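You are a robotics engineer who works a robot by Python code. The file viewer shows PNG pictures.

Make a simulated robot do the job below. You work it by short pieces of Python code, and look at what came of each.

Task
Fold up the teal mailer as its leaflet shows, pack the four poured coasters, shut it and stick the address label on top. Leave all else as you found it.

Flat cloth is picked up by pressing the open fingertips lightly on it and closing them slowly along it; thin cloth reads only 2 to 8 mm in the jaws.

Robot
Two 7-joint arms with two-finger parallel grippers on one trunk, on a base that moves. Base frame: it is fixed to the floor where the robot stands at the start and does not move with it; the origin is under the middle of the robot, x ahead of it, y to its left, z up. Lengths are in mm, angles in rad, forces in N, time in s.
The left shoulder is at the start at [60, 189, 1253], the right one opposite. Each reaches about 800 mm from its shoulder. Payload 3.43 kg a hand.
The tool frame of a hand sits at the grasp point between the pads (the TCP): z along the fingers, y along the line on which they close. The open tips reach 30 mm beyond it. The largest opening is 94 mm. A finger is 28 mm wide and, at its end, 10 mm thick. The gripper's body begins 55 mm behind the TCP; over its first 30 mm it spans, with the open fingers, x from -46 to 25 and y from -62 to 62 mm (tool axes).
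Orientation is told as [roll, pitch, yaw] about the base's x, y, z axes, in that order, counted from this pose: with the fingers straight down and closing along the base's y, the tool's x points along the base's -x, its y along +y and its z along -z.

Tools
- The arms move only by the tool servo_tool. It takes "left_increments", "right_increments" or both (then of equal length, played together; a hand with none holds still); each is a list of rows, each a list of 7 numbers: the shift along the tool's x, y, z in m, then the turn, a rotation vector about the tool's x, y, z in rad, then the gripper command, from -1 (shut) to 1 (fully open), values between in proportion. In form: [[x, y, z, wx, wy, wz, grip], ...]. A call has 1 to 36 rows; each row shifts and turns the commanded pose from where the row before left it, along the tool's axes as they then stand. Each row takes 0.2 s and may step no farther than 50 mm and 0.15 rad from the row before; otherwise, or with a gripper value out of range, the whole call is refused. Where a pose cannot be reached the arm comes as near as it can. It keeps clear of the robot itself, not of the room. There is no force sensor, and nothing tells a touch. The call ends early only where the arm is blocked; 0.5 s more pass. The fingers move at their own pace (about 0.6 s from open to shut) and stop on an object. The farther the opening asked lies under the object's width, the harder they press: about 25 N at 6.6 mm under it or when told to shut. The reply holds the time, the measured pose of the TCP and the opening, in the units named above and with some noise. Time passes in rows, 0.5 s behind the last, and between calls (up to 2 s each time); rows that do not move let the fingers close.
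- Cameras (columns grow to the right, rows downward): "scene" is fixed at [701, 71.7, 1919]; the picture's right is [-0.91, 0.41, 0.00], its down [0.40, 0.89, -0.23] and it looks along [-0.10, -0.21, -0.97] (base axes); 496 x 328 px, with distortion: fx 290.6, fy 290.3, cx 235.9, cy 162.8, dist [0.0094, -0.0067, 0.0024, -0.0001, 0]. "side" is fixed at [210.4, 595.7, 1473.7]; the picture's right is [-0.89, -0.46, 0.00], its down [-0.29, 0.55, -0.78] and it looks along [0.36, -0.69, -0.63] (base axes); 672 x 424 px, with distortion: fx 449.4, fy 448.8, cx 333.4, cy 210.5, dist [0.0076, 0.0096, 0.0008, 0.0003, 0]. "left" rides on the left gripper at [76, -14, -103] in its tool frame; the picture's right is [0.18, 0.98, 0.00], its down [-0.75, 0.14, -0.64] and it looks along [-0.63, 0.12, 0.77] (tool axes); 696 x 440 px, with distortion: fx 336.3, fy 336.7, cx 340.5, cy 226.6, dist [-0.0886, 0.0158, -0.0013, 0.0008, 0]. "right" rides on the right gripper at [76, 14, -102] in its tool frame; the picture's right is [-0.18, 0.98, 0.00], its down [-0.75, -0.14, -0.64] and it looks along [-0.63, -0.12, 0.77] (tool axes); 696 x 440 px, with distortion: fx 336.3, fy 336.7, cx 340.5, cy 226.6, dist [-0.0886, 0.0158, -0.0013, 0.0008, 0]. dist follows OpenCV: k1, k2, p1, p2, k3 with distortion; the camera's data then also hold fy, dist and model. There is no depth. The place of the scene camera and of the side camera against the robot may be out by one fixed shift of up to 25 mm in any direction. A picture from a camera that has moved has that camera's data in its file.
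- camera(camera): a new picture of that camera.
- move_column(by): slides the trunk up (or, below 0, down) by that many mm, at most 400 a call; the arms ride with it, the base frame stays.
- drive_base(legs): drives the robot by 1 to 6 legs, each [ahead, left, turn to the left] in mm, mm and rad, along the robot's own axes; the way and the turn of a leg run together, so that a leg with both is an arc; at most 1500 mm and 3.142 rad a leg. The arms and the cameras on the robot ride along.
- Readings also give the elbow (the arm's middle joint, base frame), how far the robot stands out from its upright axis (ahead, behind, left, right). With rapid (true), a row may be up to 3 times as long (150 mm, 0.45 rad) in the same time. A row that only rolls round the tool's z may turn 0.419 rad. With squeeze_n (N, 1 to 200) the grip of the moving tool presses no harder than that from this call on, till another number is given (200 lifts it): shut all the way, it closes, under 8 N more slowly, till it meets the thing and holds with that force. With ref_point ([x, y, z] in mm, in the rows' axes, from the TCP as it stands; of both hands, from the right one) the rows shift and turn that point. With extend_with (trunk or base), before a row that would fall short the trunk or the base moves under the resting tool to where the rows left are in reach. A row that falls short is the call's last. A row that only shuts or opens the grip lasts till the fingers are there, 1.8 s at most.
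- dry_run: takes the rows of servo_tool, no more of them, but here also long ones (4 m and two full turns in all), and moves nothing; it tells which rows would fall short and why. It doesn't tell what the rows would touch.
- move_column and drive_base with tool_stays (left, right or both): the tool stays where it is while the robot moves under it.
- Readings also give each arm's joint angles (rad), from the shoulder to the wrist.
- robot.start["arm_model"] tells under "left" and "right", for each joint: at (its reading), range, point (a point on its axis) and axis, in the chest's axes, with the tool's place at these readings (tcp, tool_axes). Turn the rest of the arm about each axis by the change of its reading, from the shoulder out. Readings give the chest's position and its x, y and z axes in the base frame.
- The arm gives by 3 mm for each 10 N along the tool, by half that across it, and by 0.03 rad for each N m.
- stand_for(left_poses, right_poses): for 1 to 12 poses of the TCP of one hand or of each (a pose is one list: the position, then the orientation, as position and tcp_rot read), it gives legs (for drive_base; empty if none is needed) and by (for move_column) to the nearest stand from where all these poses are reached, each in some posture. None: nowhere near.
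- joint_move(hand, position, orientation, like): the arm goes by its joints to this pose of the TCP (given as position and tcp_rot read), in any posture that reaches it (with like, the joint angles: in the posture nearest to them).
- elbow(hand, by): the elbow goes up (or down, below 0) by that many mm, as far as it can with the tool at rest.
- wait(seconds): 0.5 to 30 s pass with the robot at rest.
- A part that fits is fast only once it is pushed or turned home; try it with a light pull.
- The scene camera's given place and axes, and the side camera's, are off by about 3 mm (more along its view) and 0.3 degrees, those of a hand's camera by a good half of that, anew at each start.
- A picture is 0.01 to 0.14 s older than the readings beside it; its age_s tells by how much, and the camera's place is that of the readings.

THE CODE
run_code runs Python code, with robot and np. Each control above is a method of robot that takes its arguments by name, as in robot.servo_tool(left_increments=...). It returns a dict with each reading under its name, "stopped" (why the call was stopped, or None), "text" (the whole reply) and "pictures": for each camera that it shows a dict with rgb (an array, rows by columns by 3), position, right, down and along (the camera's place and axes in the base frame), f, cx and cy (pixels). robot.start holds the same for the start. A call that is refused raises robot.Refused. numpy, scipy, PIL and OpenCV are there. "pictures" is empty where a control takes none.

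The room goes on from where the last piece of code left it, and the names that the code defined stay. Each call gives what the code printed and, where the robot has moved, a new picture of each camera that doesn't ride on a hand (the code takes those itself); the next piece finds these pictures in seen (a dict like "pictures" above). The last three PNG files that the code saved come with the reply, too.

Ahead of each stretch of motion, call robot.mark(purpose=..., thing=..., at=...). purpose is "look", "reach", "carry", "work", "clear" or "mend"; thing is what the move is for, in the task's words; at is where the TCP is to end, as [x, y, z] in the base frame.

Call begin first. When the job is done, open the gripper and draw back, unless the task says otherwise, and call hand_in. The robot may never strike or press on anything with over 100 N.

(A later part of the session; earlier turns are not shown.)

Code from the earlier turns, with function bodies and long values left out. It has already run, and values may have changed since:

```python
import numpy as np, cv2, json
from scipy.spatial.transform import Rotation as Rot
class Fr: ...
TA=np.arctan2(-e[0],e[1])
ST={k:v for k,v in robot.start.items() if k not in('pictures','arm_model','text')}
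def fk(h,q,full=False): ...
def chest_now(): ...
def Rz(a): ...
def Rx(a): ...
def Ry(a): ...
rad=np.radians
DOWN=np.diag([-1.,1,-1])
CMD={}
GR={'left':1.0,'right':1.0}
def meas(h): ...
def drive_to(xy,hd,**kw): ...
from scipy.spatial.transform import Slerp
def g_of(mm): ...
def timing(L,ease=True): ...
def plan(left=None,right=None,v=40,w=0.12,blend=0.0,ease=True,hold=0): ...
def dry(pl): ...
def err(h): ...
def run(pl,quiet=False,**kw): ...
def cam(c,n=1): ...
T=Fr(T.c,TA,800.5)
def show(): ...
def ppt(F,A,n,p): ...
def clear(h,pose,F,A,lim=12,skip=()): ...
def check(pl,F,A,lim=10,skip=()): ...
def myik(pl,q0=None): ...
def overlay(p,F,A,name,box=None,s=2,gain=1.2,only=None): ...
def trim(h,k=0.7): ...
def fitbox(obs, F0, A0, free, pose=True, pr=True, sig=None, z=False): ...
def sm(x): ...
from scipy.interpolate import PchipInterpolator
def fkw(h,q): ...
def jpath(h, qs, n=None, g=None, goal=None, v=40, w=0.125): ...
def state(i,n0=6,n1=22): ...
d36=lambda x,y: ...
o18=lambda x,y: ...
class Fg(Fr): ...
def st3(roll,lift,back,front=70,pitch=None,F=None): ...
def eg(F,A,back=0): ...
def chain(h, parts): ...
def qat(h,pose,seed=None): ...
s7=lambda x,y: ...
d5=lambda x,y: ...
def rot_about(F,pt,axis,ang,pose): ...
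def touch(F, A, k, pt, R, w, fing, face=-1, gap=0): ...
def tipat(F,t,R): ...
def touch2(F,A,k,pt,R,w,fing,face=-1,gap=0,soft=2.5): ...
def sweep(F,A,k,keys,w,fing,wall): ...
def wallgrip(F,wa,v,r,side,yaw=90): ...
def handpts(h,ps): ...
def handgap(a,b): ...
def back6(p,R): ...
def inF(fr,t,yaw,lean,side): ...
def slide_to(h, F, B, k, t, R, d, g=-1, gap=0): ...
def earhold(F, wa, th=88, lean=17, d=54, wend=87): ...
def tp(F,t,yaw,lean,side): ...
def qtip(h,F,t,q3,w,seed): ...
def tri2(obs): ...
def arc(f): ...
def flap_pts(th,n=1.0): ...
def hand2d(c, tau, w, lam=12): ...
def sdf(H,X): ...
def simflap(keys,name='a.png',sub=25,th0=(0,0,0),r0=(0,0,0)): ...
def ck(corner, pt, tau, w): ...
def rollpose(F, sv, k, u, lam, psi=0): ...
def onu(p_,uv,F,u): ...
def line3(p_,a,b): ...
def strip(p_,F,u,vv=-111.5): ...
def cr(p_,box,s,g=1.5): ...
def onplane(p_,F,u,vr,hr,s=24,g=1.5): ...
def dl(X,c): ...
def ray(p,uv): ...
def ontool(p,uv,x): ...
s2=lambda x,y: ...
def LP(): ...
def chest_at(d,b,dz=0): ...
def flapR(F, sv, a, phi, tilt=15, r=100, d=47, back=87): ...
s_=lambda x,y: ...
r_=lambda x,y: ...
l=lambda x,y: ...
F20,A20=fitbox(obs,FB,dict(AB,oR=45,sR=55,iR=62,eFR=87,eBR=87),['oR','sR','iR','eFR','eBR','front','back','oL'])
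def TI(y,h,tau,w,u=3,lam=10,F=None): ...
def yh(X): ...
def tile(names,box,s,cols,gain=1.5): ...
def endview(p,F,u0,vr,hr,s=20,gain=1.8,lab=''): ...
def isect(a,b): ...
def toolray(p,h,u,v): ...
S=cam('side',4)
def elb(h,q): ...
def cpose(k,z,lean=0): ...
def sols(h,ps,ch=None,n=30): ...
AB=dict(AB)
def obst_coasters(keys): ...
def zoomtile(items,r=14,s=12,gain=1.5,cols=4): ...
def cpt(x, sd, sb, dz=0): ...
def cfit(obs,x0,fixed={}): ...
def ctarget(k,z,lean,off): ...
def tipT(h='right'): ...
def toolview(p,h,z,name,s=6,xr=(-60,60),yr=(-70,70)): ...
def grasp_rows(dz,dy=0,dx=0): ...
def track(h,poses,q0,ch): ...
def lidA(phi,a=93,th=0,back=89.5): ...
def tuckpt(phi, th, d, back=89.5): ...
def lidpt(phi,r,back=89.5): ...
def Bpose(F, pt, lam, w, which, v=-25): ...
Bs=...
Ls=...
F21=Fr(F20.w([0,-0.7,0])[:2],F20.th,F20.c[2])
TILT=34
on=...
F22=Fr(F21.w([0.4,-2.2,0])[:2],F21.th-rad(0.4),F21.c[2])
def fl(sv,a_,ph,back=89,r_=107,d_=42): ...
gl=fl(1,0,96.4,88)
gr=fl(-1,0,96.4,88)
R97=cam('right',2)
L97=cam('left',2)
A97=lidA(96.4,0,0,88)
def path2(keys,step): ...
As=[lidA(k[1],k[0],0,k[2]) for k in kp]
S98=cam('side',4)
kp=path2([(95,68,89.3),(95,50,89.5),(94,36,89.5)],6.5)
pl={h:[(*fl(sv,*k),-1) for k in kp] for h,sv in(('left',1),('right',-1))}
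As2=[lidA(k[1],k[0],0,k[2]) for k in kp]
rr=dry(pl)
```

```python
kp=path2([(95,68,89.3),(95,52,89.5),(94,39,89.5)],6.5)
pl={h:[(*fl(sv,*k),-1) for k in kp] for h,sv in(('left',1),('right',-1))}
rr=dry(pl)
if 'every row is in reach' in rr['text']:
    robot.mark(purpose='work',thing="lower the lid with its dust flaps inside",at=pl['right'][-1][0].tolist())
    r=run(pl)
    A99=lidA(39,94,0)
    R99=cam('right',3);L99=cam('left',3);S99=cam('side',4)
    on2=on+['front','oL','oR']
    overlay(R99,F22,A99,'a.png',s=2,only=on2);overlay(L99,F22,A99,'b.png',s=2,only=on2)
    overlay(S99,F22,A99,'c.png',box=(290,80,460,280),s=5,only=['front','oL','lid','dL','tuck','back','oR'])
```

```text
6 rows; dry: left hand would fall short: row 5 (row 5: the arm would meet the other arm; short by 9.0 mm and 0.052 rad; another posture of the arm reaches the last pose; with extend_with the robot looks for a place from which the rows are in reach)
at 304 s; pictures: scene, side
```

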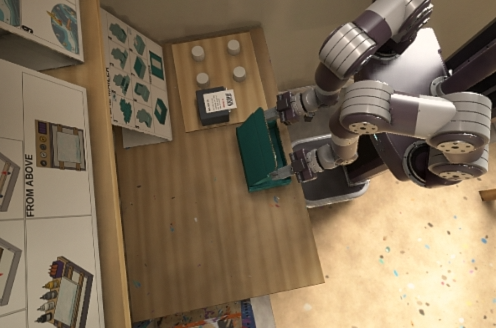

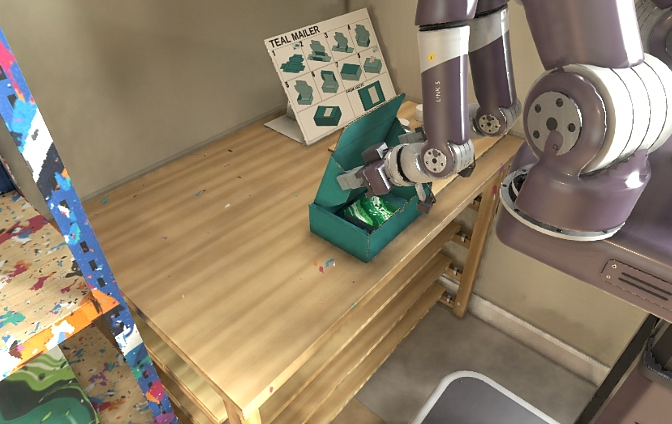

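```python
def elb2(h,q,ch):
    c,Rc_=ch;p,R,pt,ax=fk(h,q,True);return np.array([F22.l(c+Rc_@x) for x in pt])
c0,Rc0=chest_now();b0=T.l(np.r_[ST['robot x, y, heading'][:2],0])[:2];print(b0)
for back_ in (0,50,80,110):
    ch=chest_at(b0[0]-back_,b0[1]);print('back',back_)
    for ph in (68,45,36):
        E={}
        for h,sv in(('left',1),('right',-1)):
            qs,bad=track(h,[fl(sv,95,x,89.5) for x in np.linspace(68,ph,4)],ST[h+'_joint angles'],ch);E[h]=elb2(h,qs[-1],ch)[3]
        print('  ',ph,'elbows',E['left'].round(),E['right'].round(),qs[-1].round(2))
    qs,bad=track('right',Bs,[-0.6,0.8,0.5,2,0.5,-.8,-1.5],ch);print('   B',bad,qs[:,4].round(2),qs[:,5].round(2))
    qs,bad=track('right',Ls,qs[-1],ch);print('   L',bad,qs[:,0].round(2),qs[:,5].round(2))
```

```text
[-314.9 -482.1]
back 0
   68 elbows [-148.   68.  554.] [-148.  -66.  554.] [-0.5  0.8  0.7  2.1  0.5 -1.3  0.2]
   45 elbows [-170.   30.  414.] [-175.  -21.  413.] [-0.7  1.2  0.8  1.7  0.8 -1.8  0.4]
   36 elbows [-187.   29.  362.] [-191.  -20.  361.] [-0.8  1.4  0.8  1.5  0.9 -1.9  0.5]
   B [] [0.9 0.7 0.7 0.7 0.6] [-0.4 -0.5 -0.5 -1.  -0.7]
   L [] [ 0.2  0.1  0.1 -1.  -1. ] [-2.  -1.7 -1.6 -1.5 -1.5]
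back 50
   68 elbows [-185.   85.  559.] [-182.  -88.  559.] [-0.4  0.8  0.6  2.   0.5 -1.1  0.1]
   45 elbows [-192.   57.  425.] [-191.  -52.  424.] [-0.6  1.2  0.7  1.6  0.6 -1.7  0.3]
   36 elbows [-204.   56.  372.] [-203.  -51.  371.] [-0.6  1.4  0.8  1.5  0.7 -1.9  0.3]
   B [] [0.9 0.8 0.7 0.6 0.6] [-0.4 -0.4 -0.4 -0.9 -0.6]
   L [] [ 0.1  0.1  0.1 -0.8 -0.8] [-1.9 -1.6 -1.5 -1.5 -1.5]
back 80
   68 elbows [-208.   93.  559.] [-204.  -98.  559.] [-0.4  0.8  0.5  1.9  0.4 -1.1  0.1]
   45 elbows [-210.   69.  430.] [-207.  -67.  430.] [-0.5  1.2  0.7  1.6  0.5 -1.7  0.2]
   36 elbows [-220.   68.  377.] [-217.  -66.  376.] [-0.5  1.4  0.7  1.4  0.6 -1.8  0.2]
   B [] [1.  0.8 0.8 0.6 0.6] [-0.3 -0.4 -0.4 -0.8 -0.5]
   L [] [ 0.1  0.1  0.1 -0.7 -0.7] [-1.8 -1.5 -1.4 -1.5 -1.5]
back 110
   68 elbows [-231.   99.  557.] [-227. -106.  557.] [-0.4  0.9  0.5  1.8  0.4 -1.   0. ]
   45 elbows [-230.   79.  434.] [-226.  -79.  434.] [-0.4  1.2  0.6  1.6  0.5 -1.6  0.2]
   36 elbows [-239.   78.  380.] [-235.  -78.  380.] [-0.5  1.4  0.6  1.4  0.5 -1.8  0.2]
   B [] [1.1 0.9 0.8 0.6 0.6] [-0.3 -0.3 -0.3 -0.8 -0.5]
   L [] [ 0.1  0.1  0.1 -0.7 -0.7] [-1.7 -1.4 -1.3 -1.4 -1.4]
at 304 s; pictures: none, as the robot has not moved
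```

```python
before={h:meas(h) for h in CMD};e_before={h:err(h) for h in CMD}
robot.mark(purpose='work',thing="lower the lid with its dust flaps inside",at=fl(-1,94,36,89.5)[0].tolist())
r=drive_to(T.w([-405,-476,0])[:2],TA,tool_stays='both');print(r['stopped'],T.l(np.r_[ST['robot x, y, heading'][:2],0]),np.degrees(ST['robot x, y, heading'][2]-TA))
show()
for h in CMD: print(h,'moved',F22.R.T@(meas(h)[0]-before[h][0]))
S98b=cam('side',4)
overlay(S98b,F22,As[-1],'a.png',box=(290,80,460,280),s=5,only=['front','oL','lid','dL','tuck','back','oR'])
```

```text
None [-407.3 -474.3 -800.5] -0.14859458836224418
left pos [493.9 -30.8 978.9] err [-4.6 -1.8  4.7] [2.9 5.  3.2] open 2.2 q [-0.323, 0.709, 0.696, 1.778, 0.37, -1.011, 0.066]
right pos [ 447.1 -227.   974.9] err [-4.1 -0.2  0.7] [ 4.1  6.2 -9.7] open 2.0 q [-0.368, 0.812, 0.52, 1.878, 0.422, -1.033, 0.063]
chest [-21.2, -19.3, 1251.6] [-0.0006, -0.0099, 1.0] [-823.0, 167.0]
left moved [-1.7  0.7  1.6]
right moved [-1.9  1.1 -0.2]
at 306 s; pictures: scene, side, a.png
```

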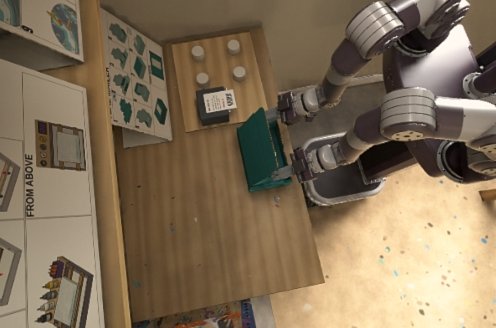

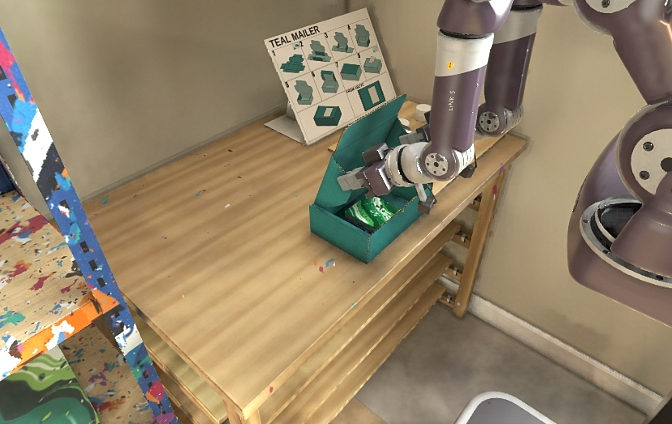

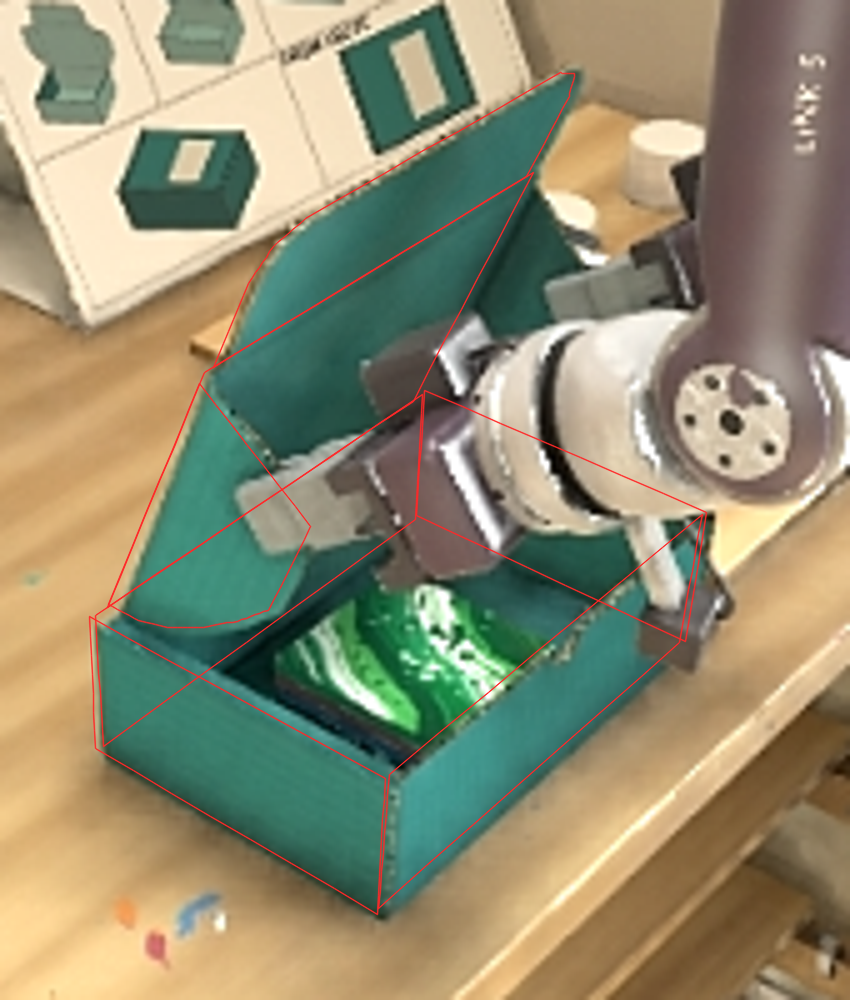

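```python
CMD['left']=(CMD['left'][0]+np.array([0,0,3.5]),CMD['left'][1]);CMD['right']=(CMD['right'][0]+np.array([0,0,0.5]),CMD['right'][1])
kp=path2([(95,68,89.3),(95,50,89.5),(94,36,89.5)],6.5)
pl={h:[(*fl(sv,*k),-1) for k in kp] for h,sv in(('left',1),('right',-1))}
myik(pl);rr=dry(pl)
if 'every row is in reach' in rr['text']:
    robot.mark(purpose='work',thing="lower the lid with its dust flaps inside",at=pl['right'][-1][0].tolist())
    r=run(pl)
    A99=lidA(36,94,0)
    R99=cam('right',3);L99=cam('left',3);S99=cam('side',4)
    on2=on+['front','oL','oR']
    overlay(R99,F22,A99,'a.png',s=2,only=on2);overlay(L99,F22,A99,'b.png',s=2,only=on2)
    overlay(S99,F22,A99,'c.png',box=(290,80,460,280),s=5,only=['front','oL','lid','dL','tuck','back','oR'])
```

```text
left min [-0.4, 0.75, 0.73, 1.28, 0.36, -1.79, 0.09] max [-0.32, 1.28, 0.87, 1.74, 0.45, -1.11, 0.19] end [-0.4, 1.28, 0.87, 1.28, 0.45, -1.79, 0.19] maxstep 0.19 bad []
right min [-0.45, 0.85, 0.55, 1.41, 0.41, -1.81, 0.08] max [-0.38, 1.36, 0.69, 1.85, 0.51, -1.13, 0.2] end [-0.45, 1.36, 0.68, 1.41, 0.51, -1.81, 0.2] maxstep 0.19 bad []
6 rows; dry: every row is in reach
left err [-2.8 -1.8 -0.1] [-0.7 -7.2 -2. ] open 2.2 q [-0.42, 1.29, 0.87, 1.27, 0.47, -1.81, 0.2]
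right err [-3.6 -1.6  0.9] [-0.2 -3.8 -6.2] open 2.0 q [-0.46, 1.36, 0.7, 1.4, 0.52, -1.82, 0.21]
at 308 s; pictures: scene, side, a.png, b.png, c.png
```

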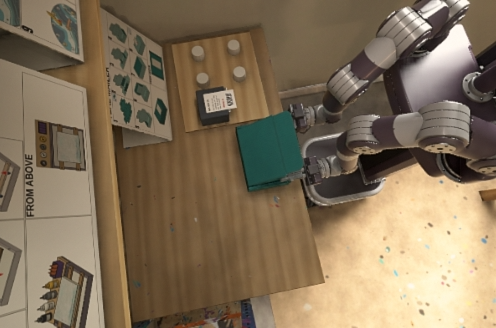

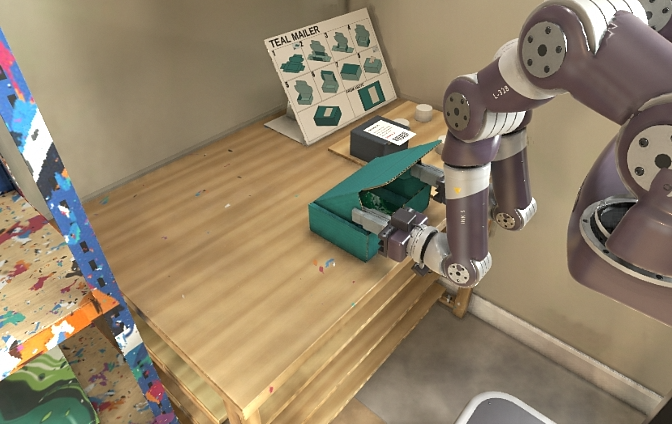

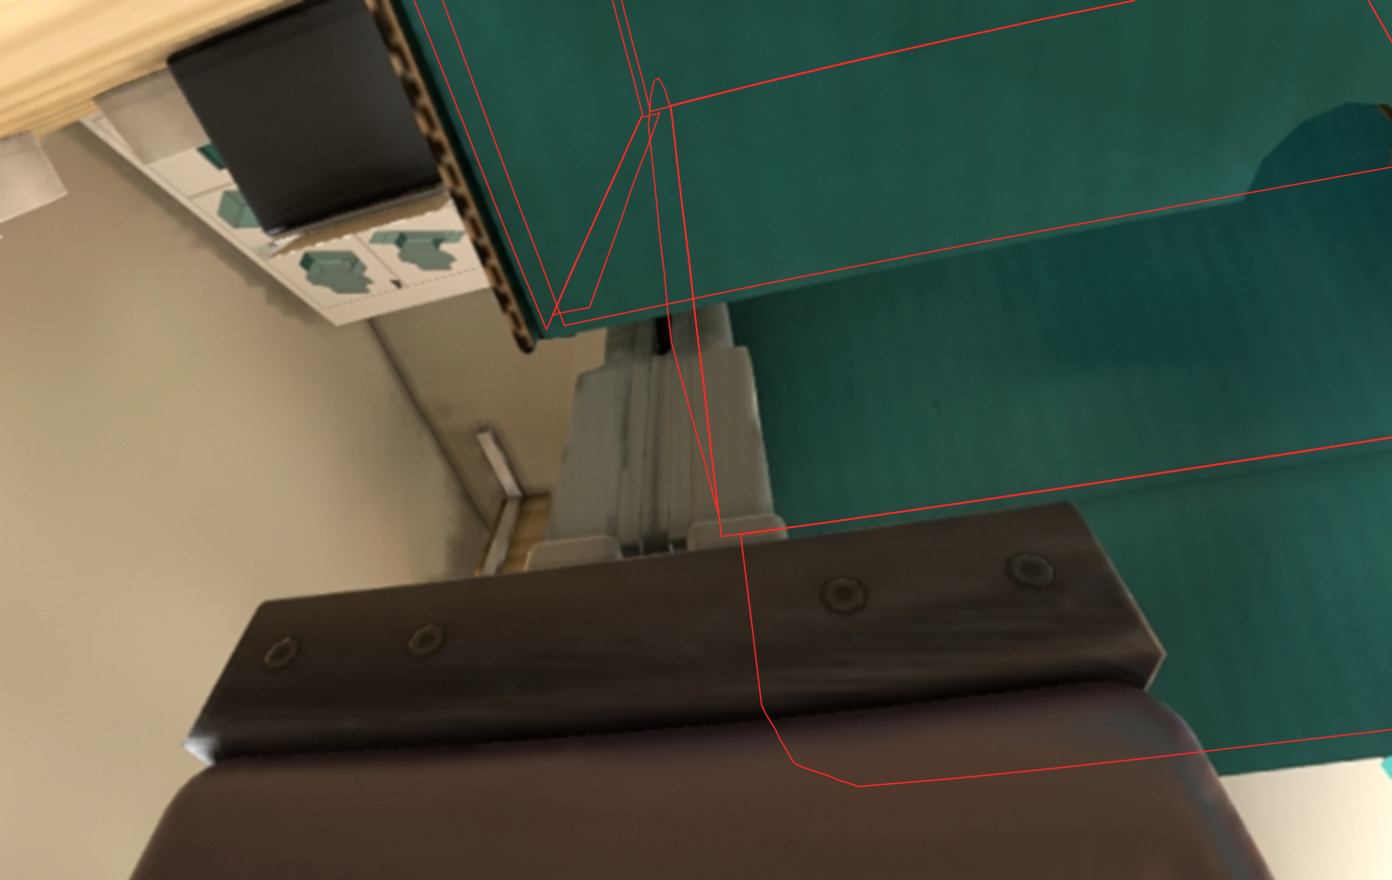

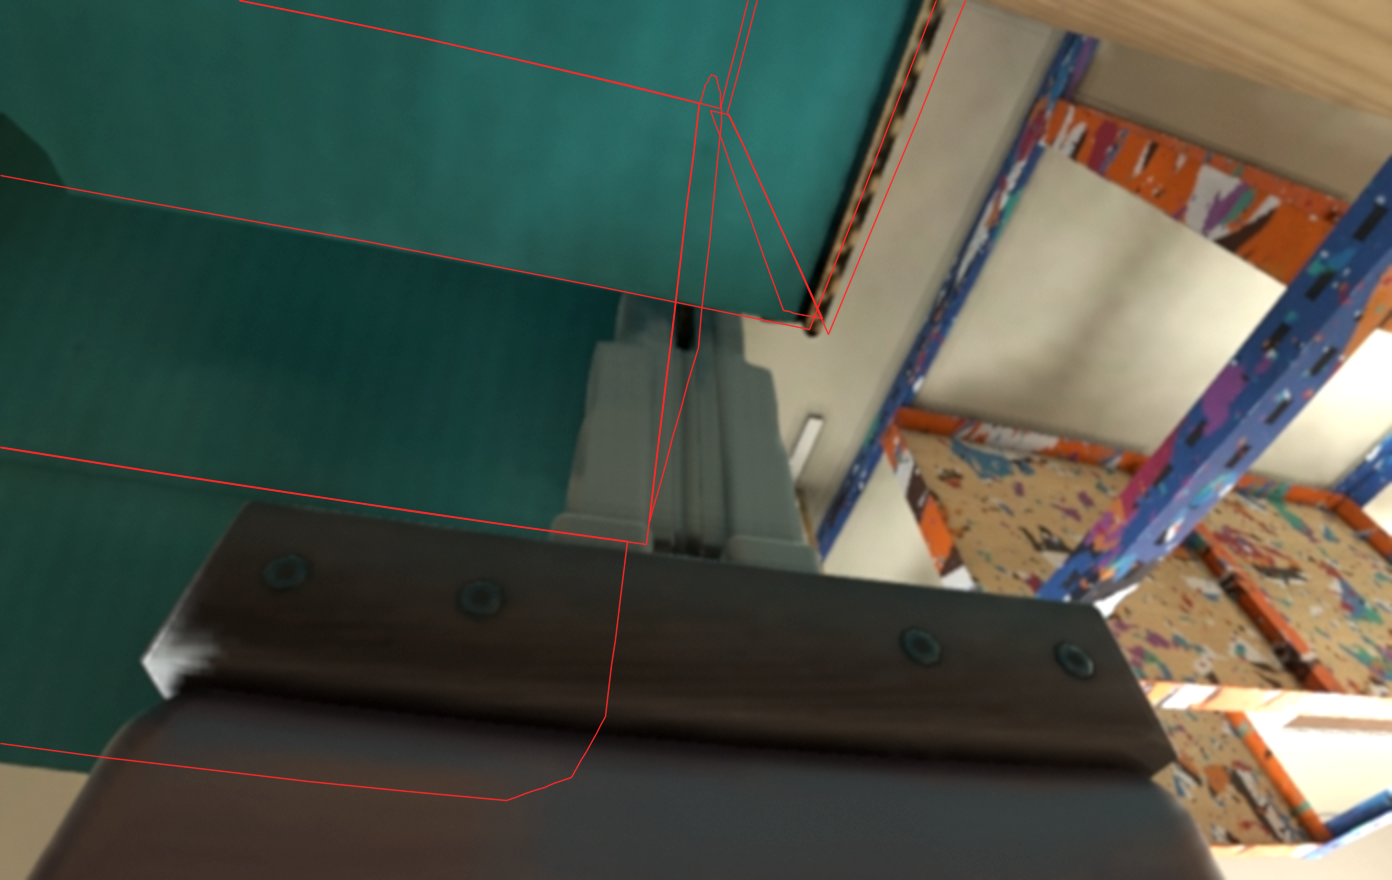

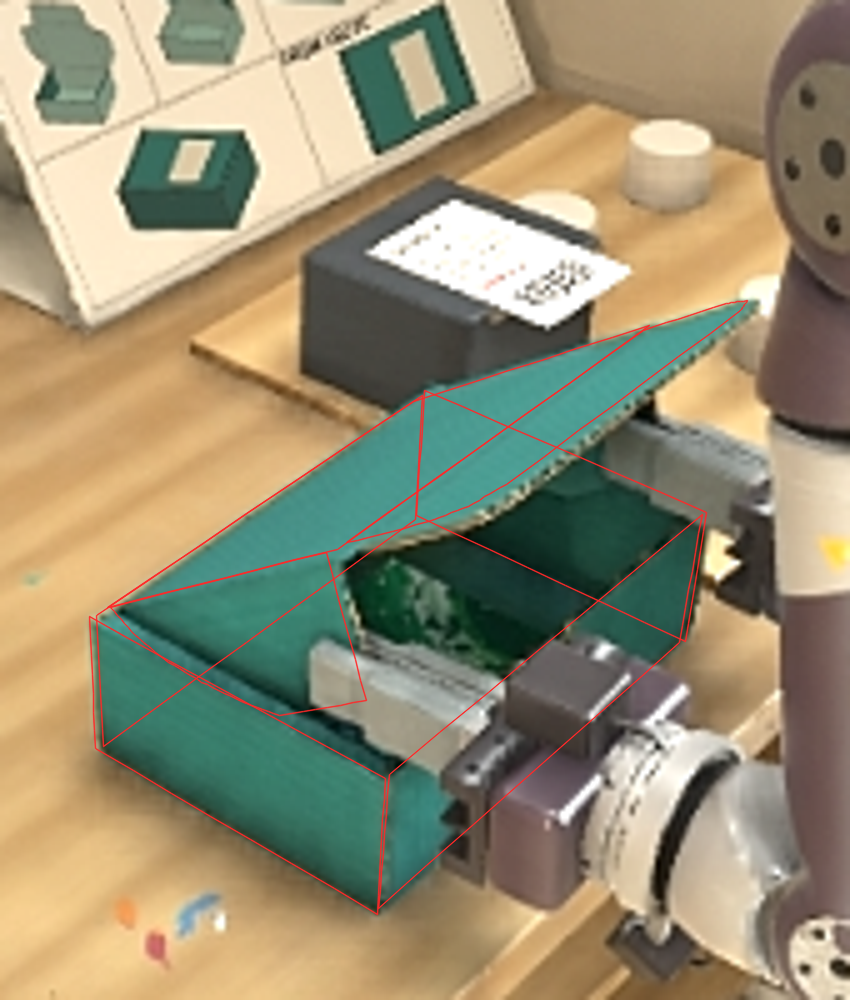

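```python
ob=[(R99,'oR',[-78,-190.3,-1],(264,175)),(R99,'oR',([-78,-117,-1],[-78,-190.3,-1]),(190,2)),(L99,'oL',[-78,190.3,-1],(405.5,166.5)),(L99,'oL',([-78,117,-1],[-78,190.3,-1]),(465,2)),
 (R99,'tuck',([363.5,-80],[363.5,80]),(650,385)),(L99,'tuck',([363.5,-80],[363.5,80]),(25,384)),(R99,'lid',([297.3,-100],[297.3,100]),(650,232)),(L99,'lid',([297.3,-100],[297.3,100]),(25,231)),
 (R99,'front',([-149.7,-110,-1.9],[-149.7,110,-1.9]),(550,114)),(L99,'front',([-149.7,-110,-1.9],[-149.7,110,-1.9]),(100,105))]
F23,A23=fitbox(ob,F22,A99,['lid','tuck','front'],z=True,sig=5)
overlay(R99,F23,A23,'a.png',s=2,only=on2);overlay(L99,F23,A23,'b.png',s=2,only=on2)
overlay(S99,F23,A23,'c.png',box=(290,130,460,280),s=6,only=['front','oL','lid','dL','tuck','back','oR'])
for h in CMD: print(h,F23.l(meas(h)[0]+meas(h)[1][:,2]*29.5))
```

```text
shift [ 0.  -4.2  2.1] turn -1.3 {'lid': 56.0, 'tuck': 11.8, 'front': 92.9} res [-0.5  1.  -0.6 -0.1  0.8  5.5  8.3  0.   6.4  0.7  1.6 -1.5] T [ 127.1 -480.2    4. ] -1.2
left [-39.  104.7  98.8]
right [ -35.1 -103.1   99.7]
at 308 s; pictures: a.png, b.png, c.png
```

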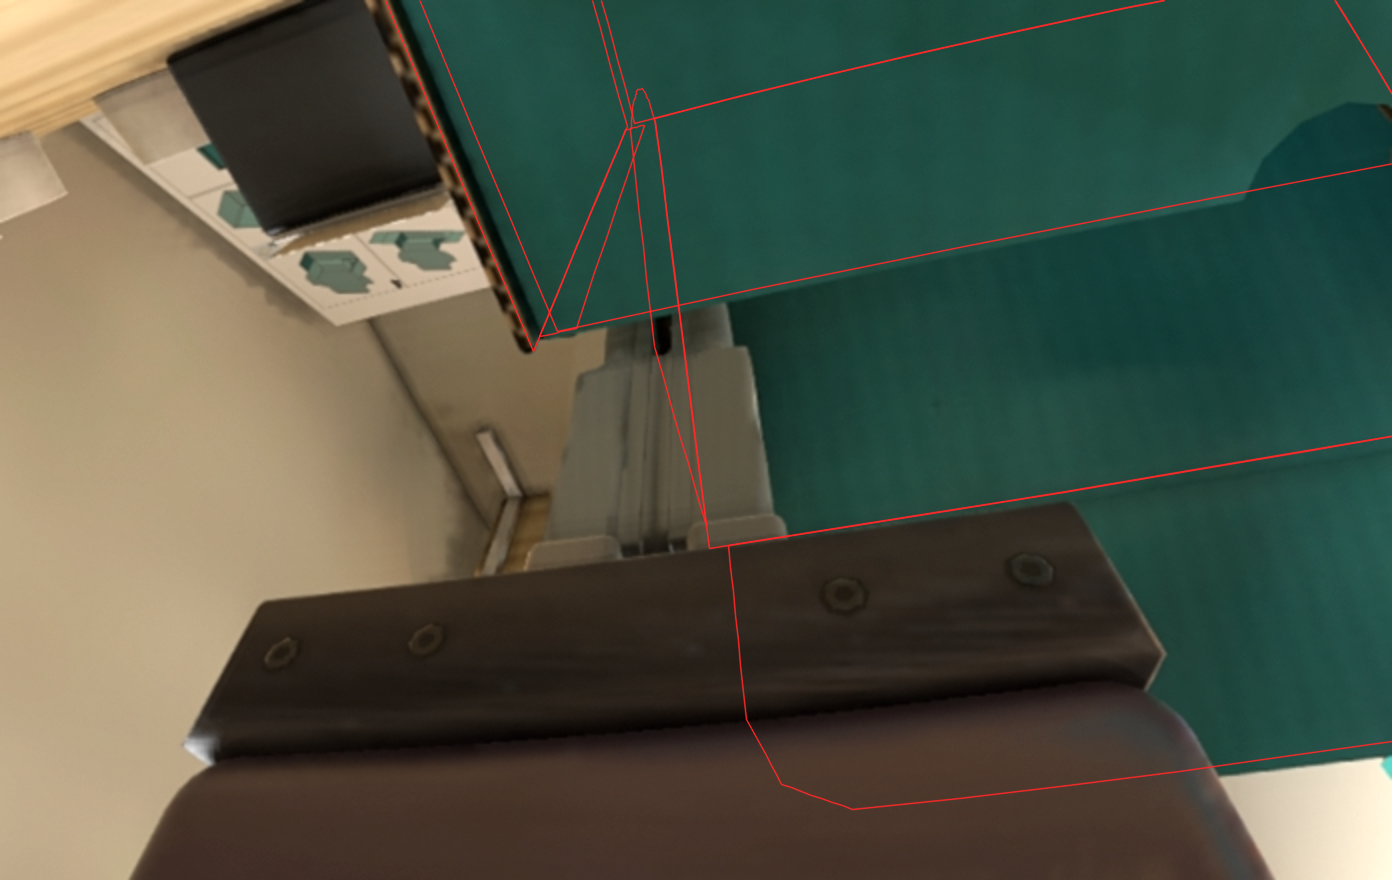

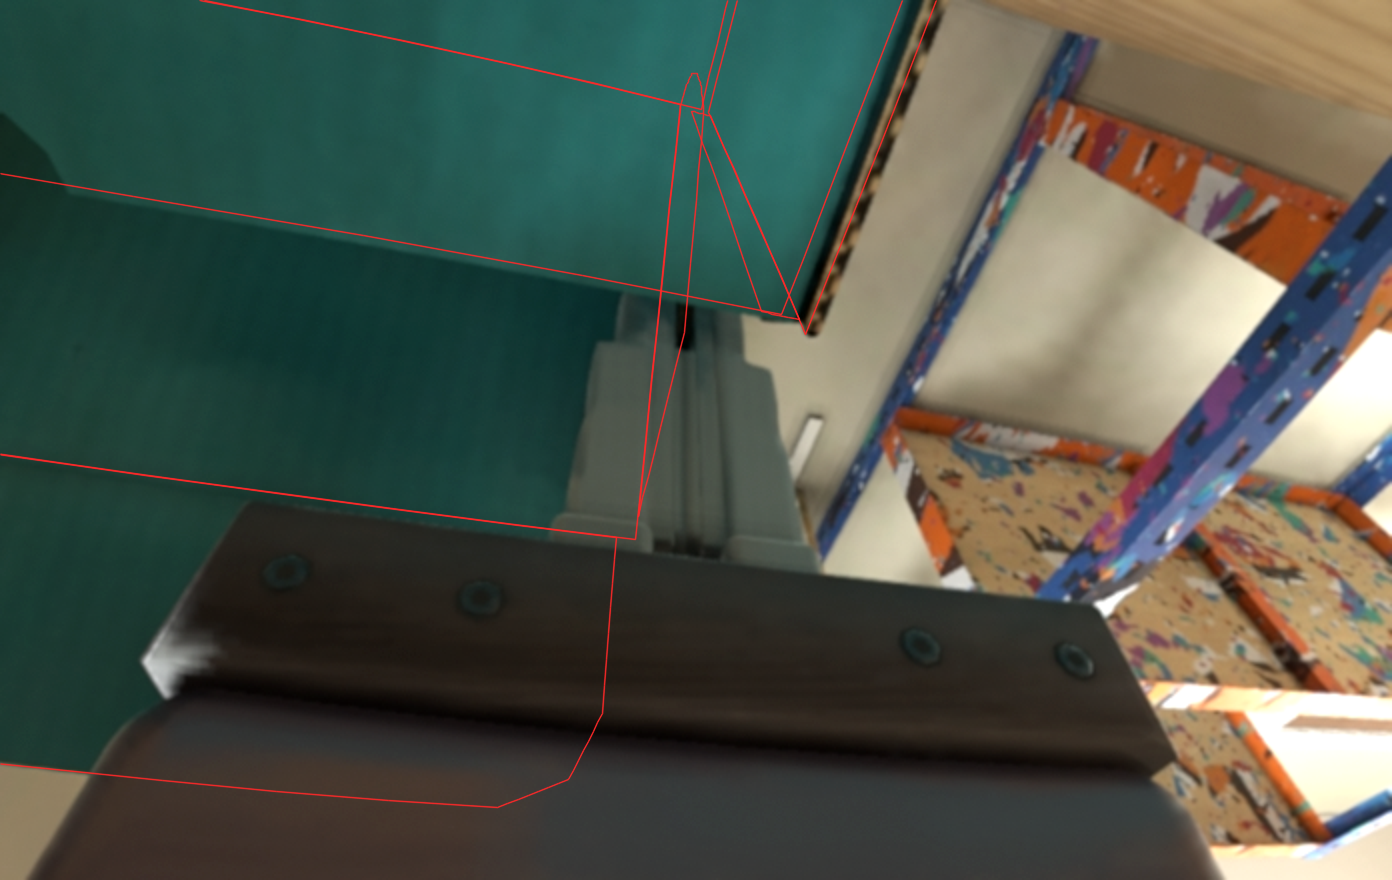

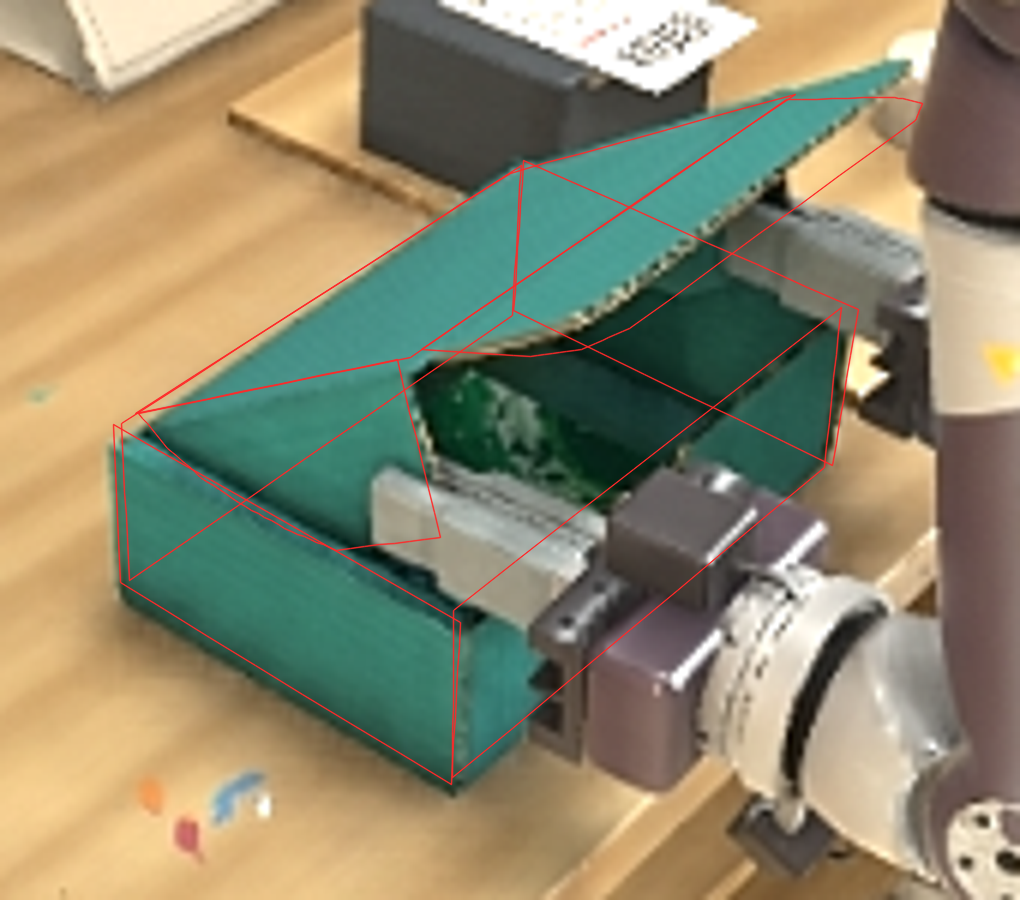

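```python
sx=lambda x,y:(290+x/6-.5,130+y/6-.5)
ob2=ob+[(S99,'oL',[-78,117,-1.9],sx(456,794)),(S99,'oL',[78,117,-1.9],sx(121,592)),(S99,'oL',[-78,190.3,-1],sx(462,624)),(S99,'oR',[-78,-190.3,-1],sx(856,320)),(S99,'dL',[291,106.8],sx(415,370)),(S99,'tuck',([363.5,-80],[363.5,80]),sx(700,243))]
F23,A23=fitbox(ob2,F22,A99,['lid','back'],z=False,sig=5)
overlay(S99,F23,A23,'c.png',box=(290,130,460,280),s=6,only=['front','oL','lid','dL','tuck','back','oR'])
for h in CMD: print(h,F23.l(meas(h)[0]+meas(h)[1][:,2]*29.5))
print(180-A23['back']-A23['lid'])
```

```text
shift [ 0.4 -3.8  0. ] turn -0.11 {'lid': 51.8, 'back': 93.2} res [-4.4 -8.2 -0.5  0.1 -2.6  4.   3.8 -2.9  1.5 -1.9  2.5 -2.5 -0.2 -0.1 -0.6  0.5  0.6  0.9 -0.3 -1.8 -0.4  0.  -0. ] T [ 127.5 -479.8    1.9] -0.0
left [-37.1 105.1 101. ]
right [ -37.6 -102.8  101.8]
34.9175693251295
at 308 s; pictures: c.png
```

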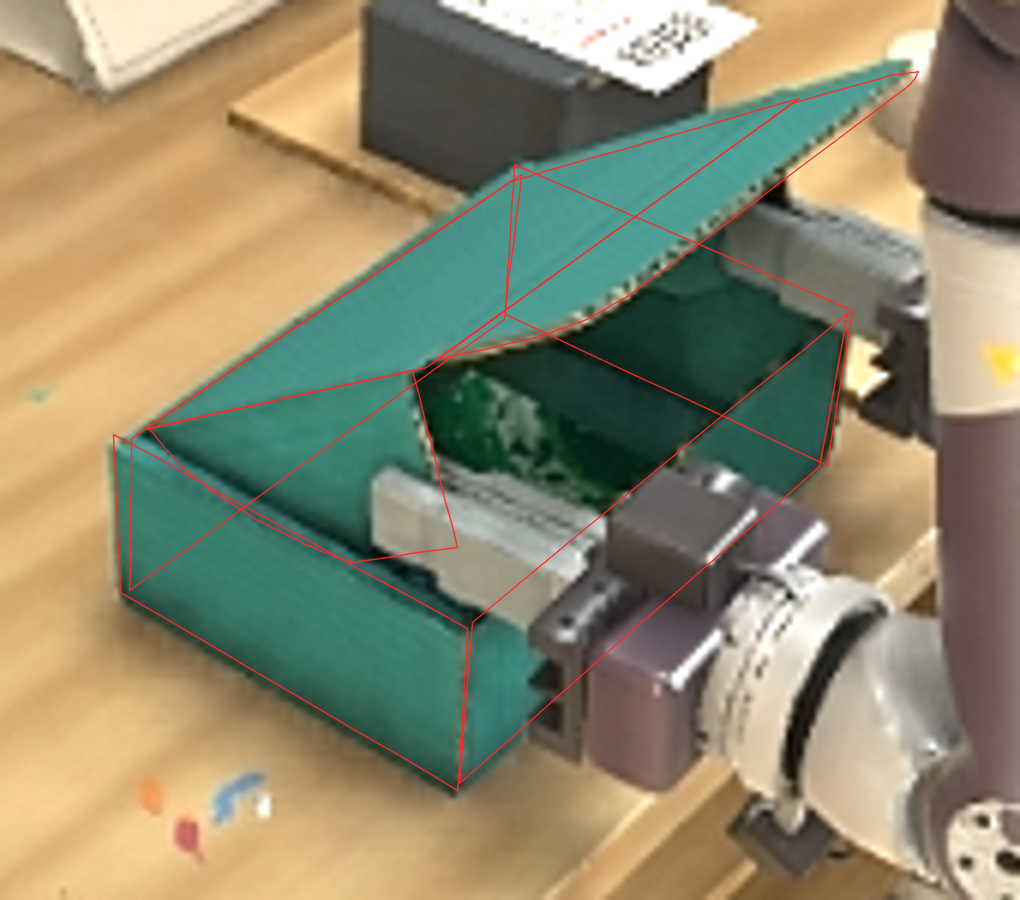

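```python
BK=92.5;PH1=35.3;SIG=24;VB=22
def lidA(phi,a=92,th=0,back=None):
    back=BK if back is None else back
    A=dict(AB);A.update(back=back,lid=180-back-phi,dL=a,dR=a,tuck=th,front=90);return A
def tuckpt(phi,th,d): return F23.l(ppt(F23,lidA(phi,92,th),'tuck',[297.3+d,0,-1.9]))[[0,2]]
def lidpt(phi,r): return F23.l(ppt(F23,lidA(phi),'lid',[149+r,0,-1.9]))[[0,2]]
def Bp(pt,lam,w,which,v=None,sig=None):
    v=VB if v is None else v;sig=SIG if sig is None else sig
    yv=np.array([np.cos(rad(lam)),np.sin(rad(lam))]);c=np.array(pt,float)+yv*{'lo':w/2,'loo':w/2+9.3,'up':-w/2,'mid':0}[which]
    R=F23.R@Ry(-rad(lam))@Rx(rad(sig))@Rz(rad(90))@DOWN
    return F23.w([c[0],v,c[1]])-R[:,2]*29.5-R[:,0]*11.5,R,g_of(w)
def Bt(phi,th,lam=38,w=56,d=45):
    return Bp(tuckpt(phi,th,d+9.3),lam,w,'loo') if th-phi<=lam else Bp(tuckpt(phi,th,d),lam,w,'lo')
sv_=(dict(CMD),dict(GR));e_r=err('right');print(e_r)
trim('right',0.8)
p,R=CMD['right'];tipR=F23.l(p+R[:,2]*29.5);print(tipR)
Rend=Bt(PH1,0)[1];sl=Slerp([0,1],Rot.from_matrix([R,Rend]));print('turn',np.degrees(Rot.from_matrix(R.T@Rend).magnitude()))
def at_(t,s,w): Rs=sl(s).as_matrix();return tipat(F23,t,Rs),Rs,g_of(w)
above=Bp(tuckpt(PH1,0,54.3)+np.array([-4,16]),38,56,'loo')
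wp=[(*at_(tipR+[-30,0,2],0.02,14),20),(*at_([-100,-98,118],0.22,24),30),(*at_([-132,-70,175],0.55,40),35),(*at_([-112,-20,232],0.85,56),35),(*above,30),(*Bt(PH1,0),16)]+[(*Bt(PH1,t),14) for t in (20,40,55,70)]
PR=chain('right',[lambda:[(p,R,g_of(14))],lambda:plan(right=wp,blend=0.7,w=0.135)['right']])
for i,ps in enumerate(PR): print(i,np.round(F23.l(ps[0]+ps[1][:,2]*29.5)).tolist(),round((ps[2]+1)*47),clear('right',ps,F23,lidA(PH1),12),handgap((*CMD['left'],GR['left']),ps))
pl={'right':PR};myik(pl);rr=dry(pl)
print(clear('left',(*meas('left'),g_of(2.2)),F23,lidA(PH1,92,70),14,skip=('dL',)))
```

```text
(array([-3.6, -1.6,  0.9]), array([-0.2, -3.8, -6.2]))
[ -37.  -102.3  101.6]
turn 96.97207807771802
0 [-37.0, -102.0, 102.0] 14 {'f+/dR': 9.7, 'f-/dR': 1.2, 'f-/sR': 11.7} 73.8
1 [-46.0, -102.0, 102.0] 14 {'f+/dR': 9.7, 'f-/dR': 1.8} 75.1
2 [-64.0, -102.0, 104.0] 14 {'f+/dR': 10.7, 'f-/dR': 4.6} 78.1
3 [-78.0, -101.0, 109.0] 18 {} 85.6
4 [-91.0, -99.0, 114.0] 21 {} 87.1
5 [-102.0, -96.0, 123.0] 25 {} 87.0
6 [-109.0, -89.0, 135.0] 29 {} 87.5
7 [-117.0, -83.0, 148.0] 32 {} 90.8
8 [-124.0, -76.0, 161.0] 36 {} 91.5
9 [-129.0, -69.0, 175.0] 40 {'f-/tuck': 11.4} 85.0
10 [-127.0, -57.0, 189.0] 44 {'f-/tuck': 7.1} 77.5
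11 [-122.0, -45.0, 203.0] 48 {'f-/tuck': 11.5} 72.0
12 [-117.0, -32.0, 218.0] 52 {} 70.9
13 [-109.0, -18.0, 229.0] 56 {} 70.5
14 [-94.0, 2.0, 233.0] 56 {} 65.8
15 [-77.0, 22.0, 233.0] 56 {'f+/tuck': 6.5} 60.4
16 [-67.0, 32.0, 226.0] 56 {'f+/tuck': 4.0} 53.8
17 [-68.0, 33.0, 213.0] 56 {'f+/tuck': -0.9} 41.7
18 [-73.0, 33.0, 200.0] 56 {'f+/tuck': 2.4} 28.9
19 [-75.0, 33.0, 187.0] 56 {} 16.4
20 [-74.0, 33.0, 174.0] 56 {} 7.6
21 [-70.0, 33.0, 162.0] 56 {} 6.6
22 [-67.0, 33.0, 156.0] 56 {'f-/lid': 10.1, 'f-/tuck': 10.1} 8.3
right min [-0.49, 0.45, 0.38, 1.41, -0.21, -1.98, -1.1] max [-0.24, 1.35, 0.95, 2.26, 0.53, -0.6, 0.21] end [-0.45, 0.73, 0.45, 1.94, -0.17, -0.74, -1.1] maxstep 0.21 bad []
23 rows; dry: every row is in reach
{'f+/front': 13.2, 'f+/tuck': 12.0, 'f+/oL': 12.4, 'f+/sL': 11.3, 'f+/iL': 12.5, 'f-/front': 13.9, 'f-/tuck': 4.6, 'f-/sL': 13.9}
at 308 s; pictures: scene, side
```

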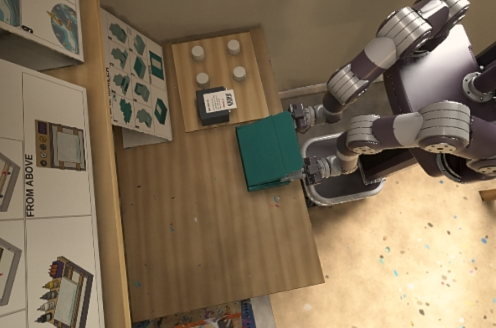

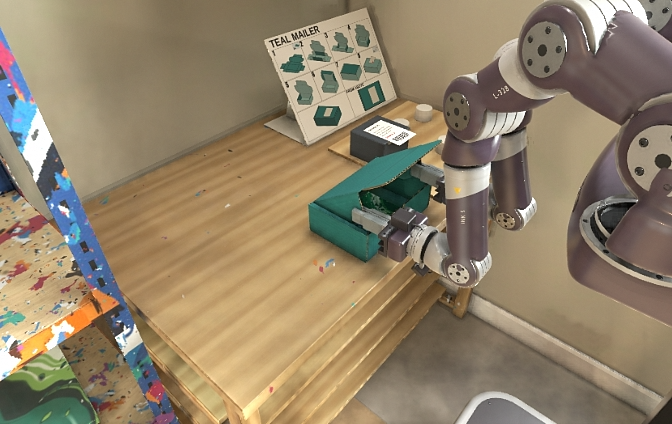

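```python
VB=-4
Rend=Bt(PH1,0)[1];sl=Slerp([0,1],Rot.from_matrix([R,Rend]))
above=Bp(tuckpt(PH1,0,54.3)+np.array([-4,16]),38,56,'loo')
wp=[(*at_(tipR+[-30,0,3],0.04,14),20),(*at_([-100,-100,120],0.24,14),30),(*at_([-134,-80,175],0.55,18),35),(*at_([-114,-36,230],0.85,40),35),(*above,30),(*Bt(PH1,0),16)]+[(*Bt(PH1,t),14) for t in (20,40,55,68)]
PR=chain('right',[lambda:[(p,R,g_of(14))],lambda:plan(right=wp,blend=0.7,w=0.14)['right']])
for i,ps in enumerate(PR): print(i,np.round(F23.l(ps[0]+ps[1][:,2]*29.5)).tolist(),round((ps[2]+1)*47),clear('right',ps,F23,lidA(PH1),14),handgap((*meas('left'),GR['left']),ps))
pl={'right':PR};myik(pl);rr=dry(pl)
```

```text
0 [-37.0, -102.0, 102.0] 14 {'f+/dR': 9.7, 'f-/front': 13.9, 'f-/dR': 1.2, 'f-/oR': 12.5, 'f-/sR': 11.7, 'f-/iR': 13.1} 71.5
1 [-46.0, -102.0, 103.0] 14 {'f+/dR': 9.8, 'f-/dR': 1.9, 'f-/oR': 13.7, 'f-/sR': 12.9} 73.6
2 [-64.0, -102.0, 105.0] 14 {'f+/dR': 10.5, 'f-/dR': 5.0} 77.9
3 [-79.0, -101.0, 110.0] 14 {} 84.4
4 [-92.0, -100.0, 117.0] 14 {} 87.3
5 [-103.0, -98.0, 126.0] 14 {} 88.5
6 [-112.0, -93.0, 140.0] 15 {} 91.2
7 [-120.0, -87.0, 154.0] 16 {} 97.2
8 [-129.0, -82.0, 168.0] 17 {} 103.6
9 [-131.0, -74.0, 182.0] 21 {} 97.5
10 [-126.0, -63.0, 196.0] 26 {'f-/tuck': 10.8} 90.3
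11 [-121.0, -51.0, 211.0] 32 {} 86.3
12 [-115.0, -39.0, 224.0] 38 {} 85.1
13 [-101.0, -23.0, 231.0] 45 {} 79.4
14 [-81.0, -5.0, 233.0] 52 {'f+/tuck': 8.1} 70.8
15 [-68.0, 5.0, 227.0] 56 {'f+/tuck': 4.7} 62.8
16 [-67.0, 7.0, 215.0] 56 {'f+/tuck': -0.4} 51.7
17 [-72.0, 7.0, 202.0] 56 {'f+/tuck': 0.8} 40.4
18 [-75.0, 7.0, 189.0] 56 {'f+/tuck': 11.0} 30.8
19 [-74.0, 7.0, 176.0] 56 {} 25.7
20 [-71.0, 7.0, 163.0] 56 {} 26.8
21 [-68.0, 7.0, 157.0] 56 {'f-/lid': 11.1, 'f-/tuck': 10.8} 28.0
right min [-0.47, 0.44, 0.4, 1.41, -0.29, -1.98, -1.11] max [-0.18, 1.35, 0.95, 2.27, 0.52, -0.63, 0.2] end [-0.37, 0.7, 0.48, 1.98, -0.24, -0.77, -1.11] maxstep 0.21 bad []
22 rows; dry: every row is in reach
at 308 s; pictures: scene, side
```

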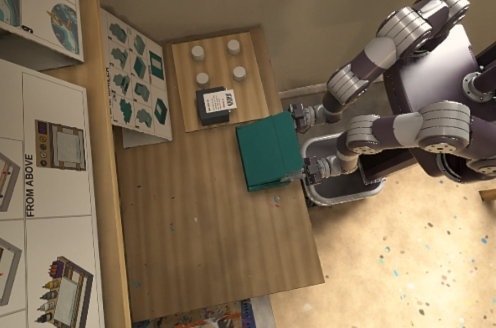

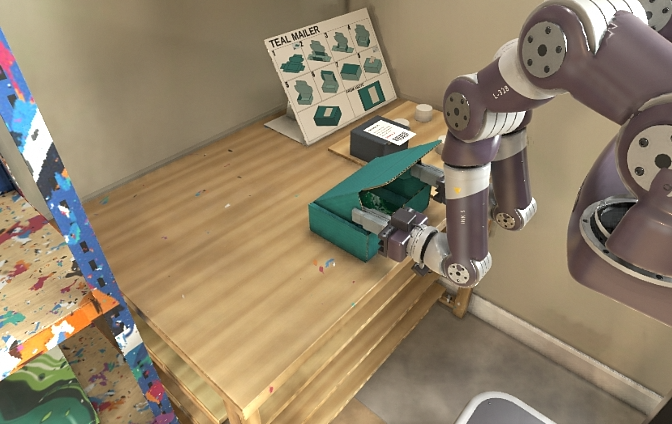

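```python
robot.mark(purpose='reach',thing="the lid's tuck flap",at=Bt(PH1,0)[0].tolist())
r=run({'right':PR[:16]},squeeze_n=200)
R100=cam('right',3);S100=cam('side',3)
on3=['front','oL','lid','dL','dR','tuck','back','oR']
overlay(R100,F23,lidA(PH1),'a.png',s=2,only=on3)
overlay(S100,F23,lidA(PH1),'c.png',box=(290,80,490,280),s=5,only=on3)
```

```text
left err [-4.9 -0.8 -0.2] [ 1.6 -1.5 -8.2] open 2.2 q [-0.42, 1.31, 0.85, 1.28, 0.46, -1.81, 0.2]
right err [ 0.8  0.6 -2. ] [0.3 3.1 5.5] open 56.4 q [-0.36, 0.4, 0.58, 1.98, -0.31, -0.6, -1.02]
at 312 s; pictures: scene, side, a.png, c.png
```

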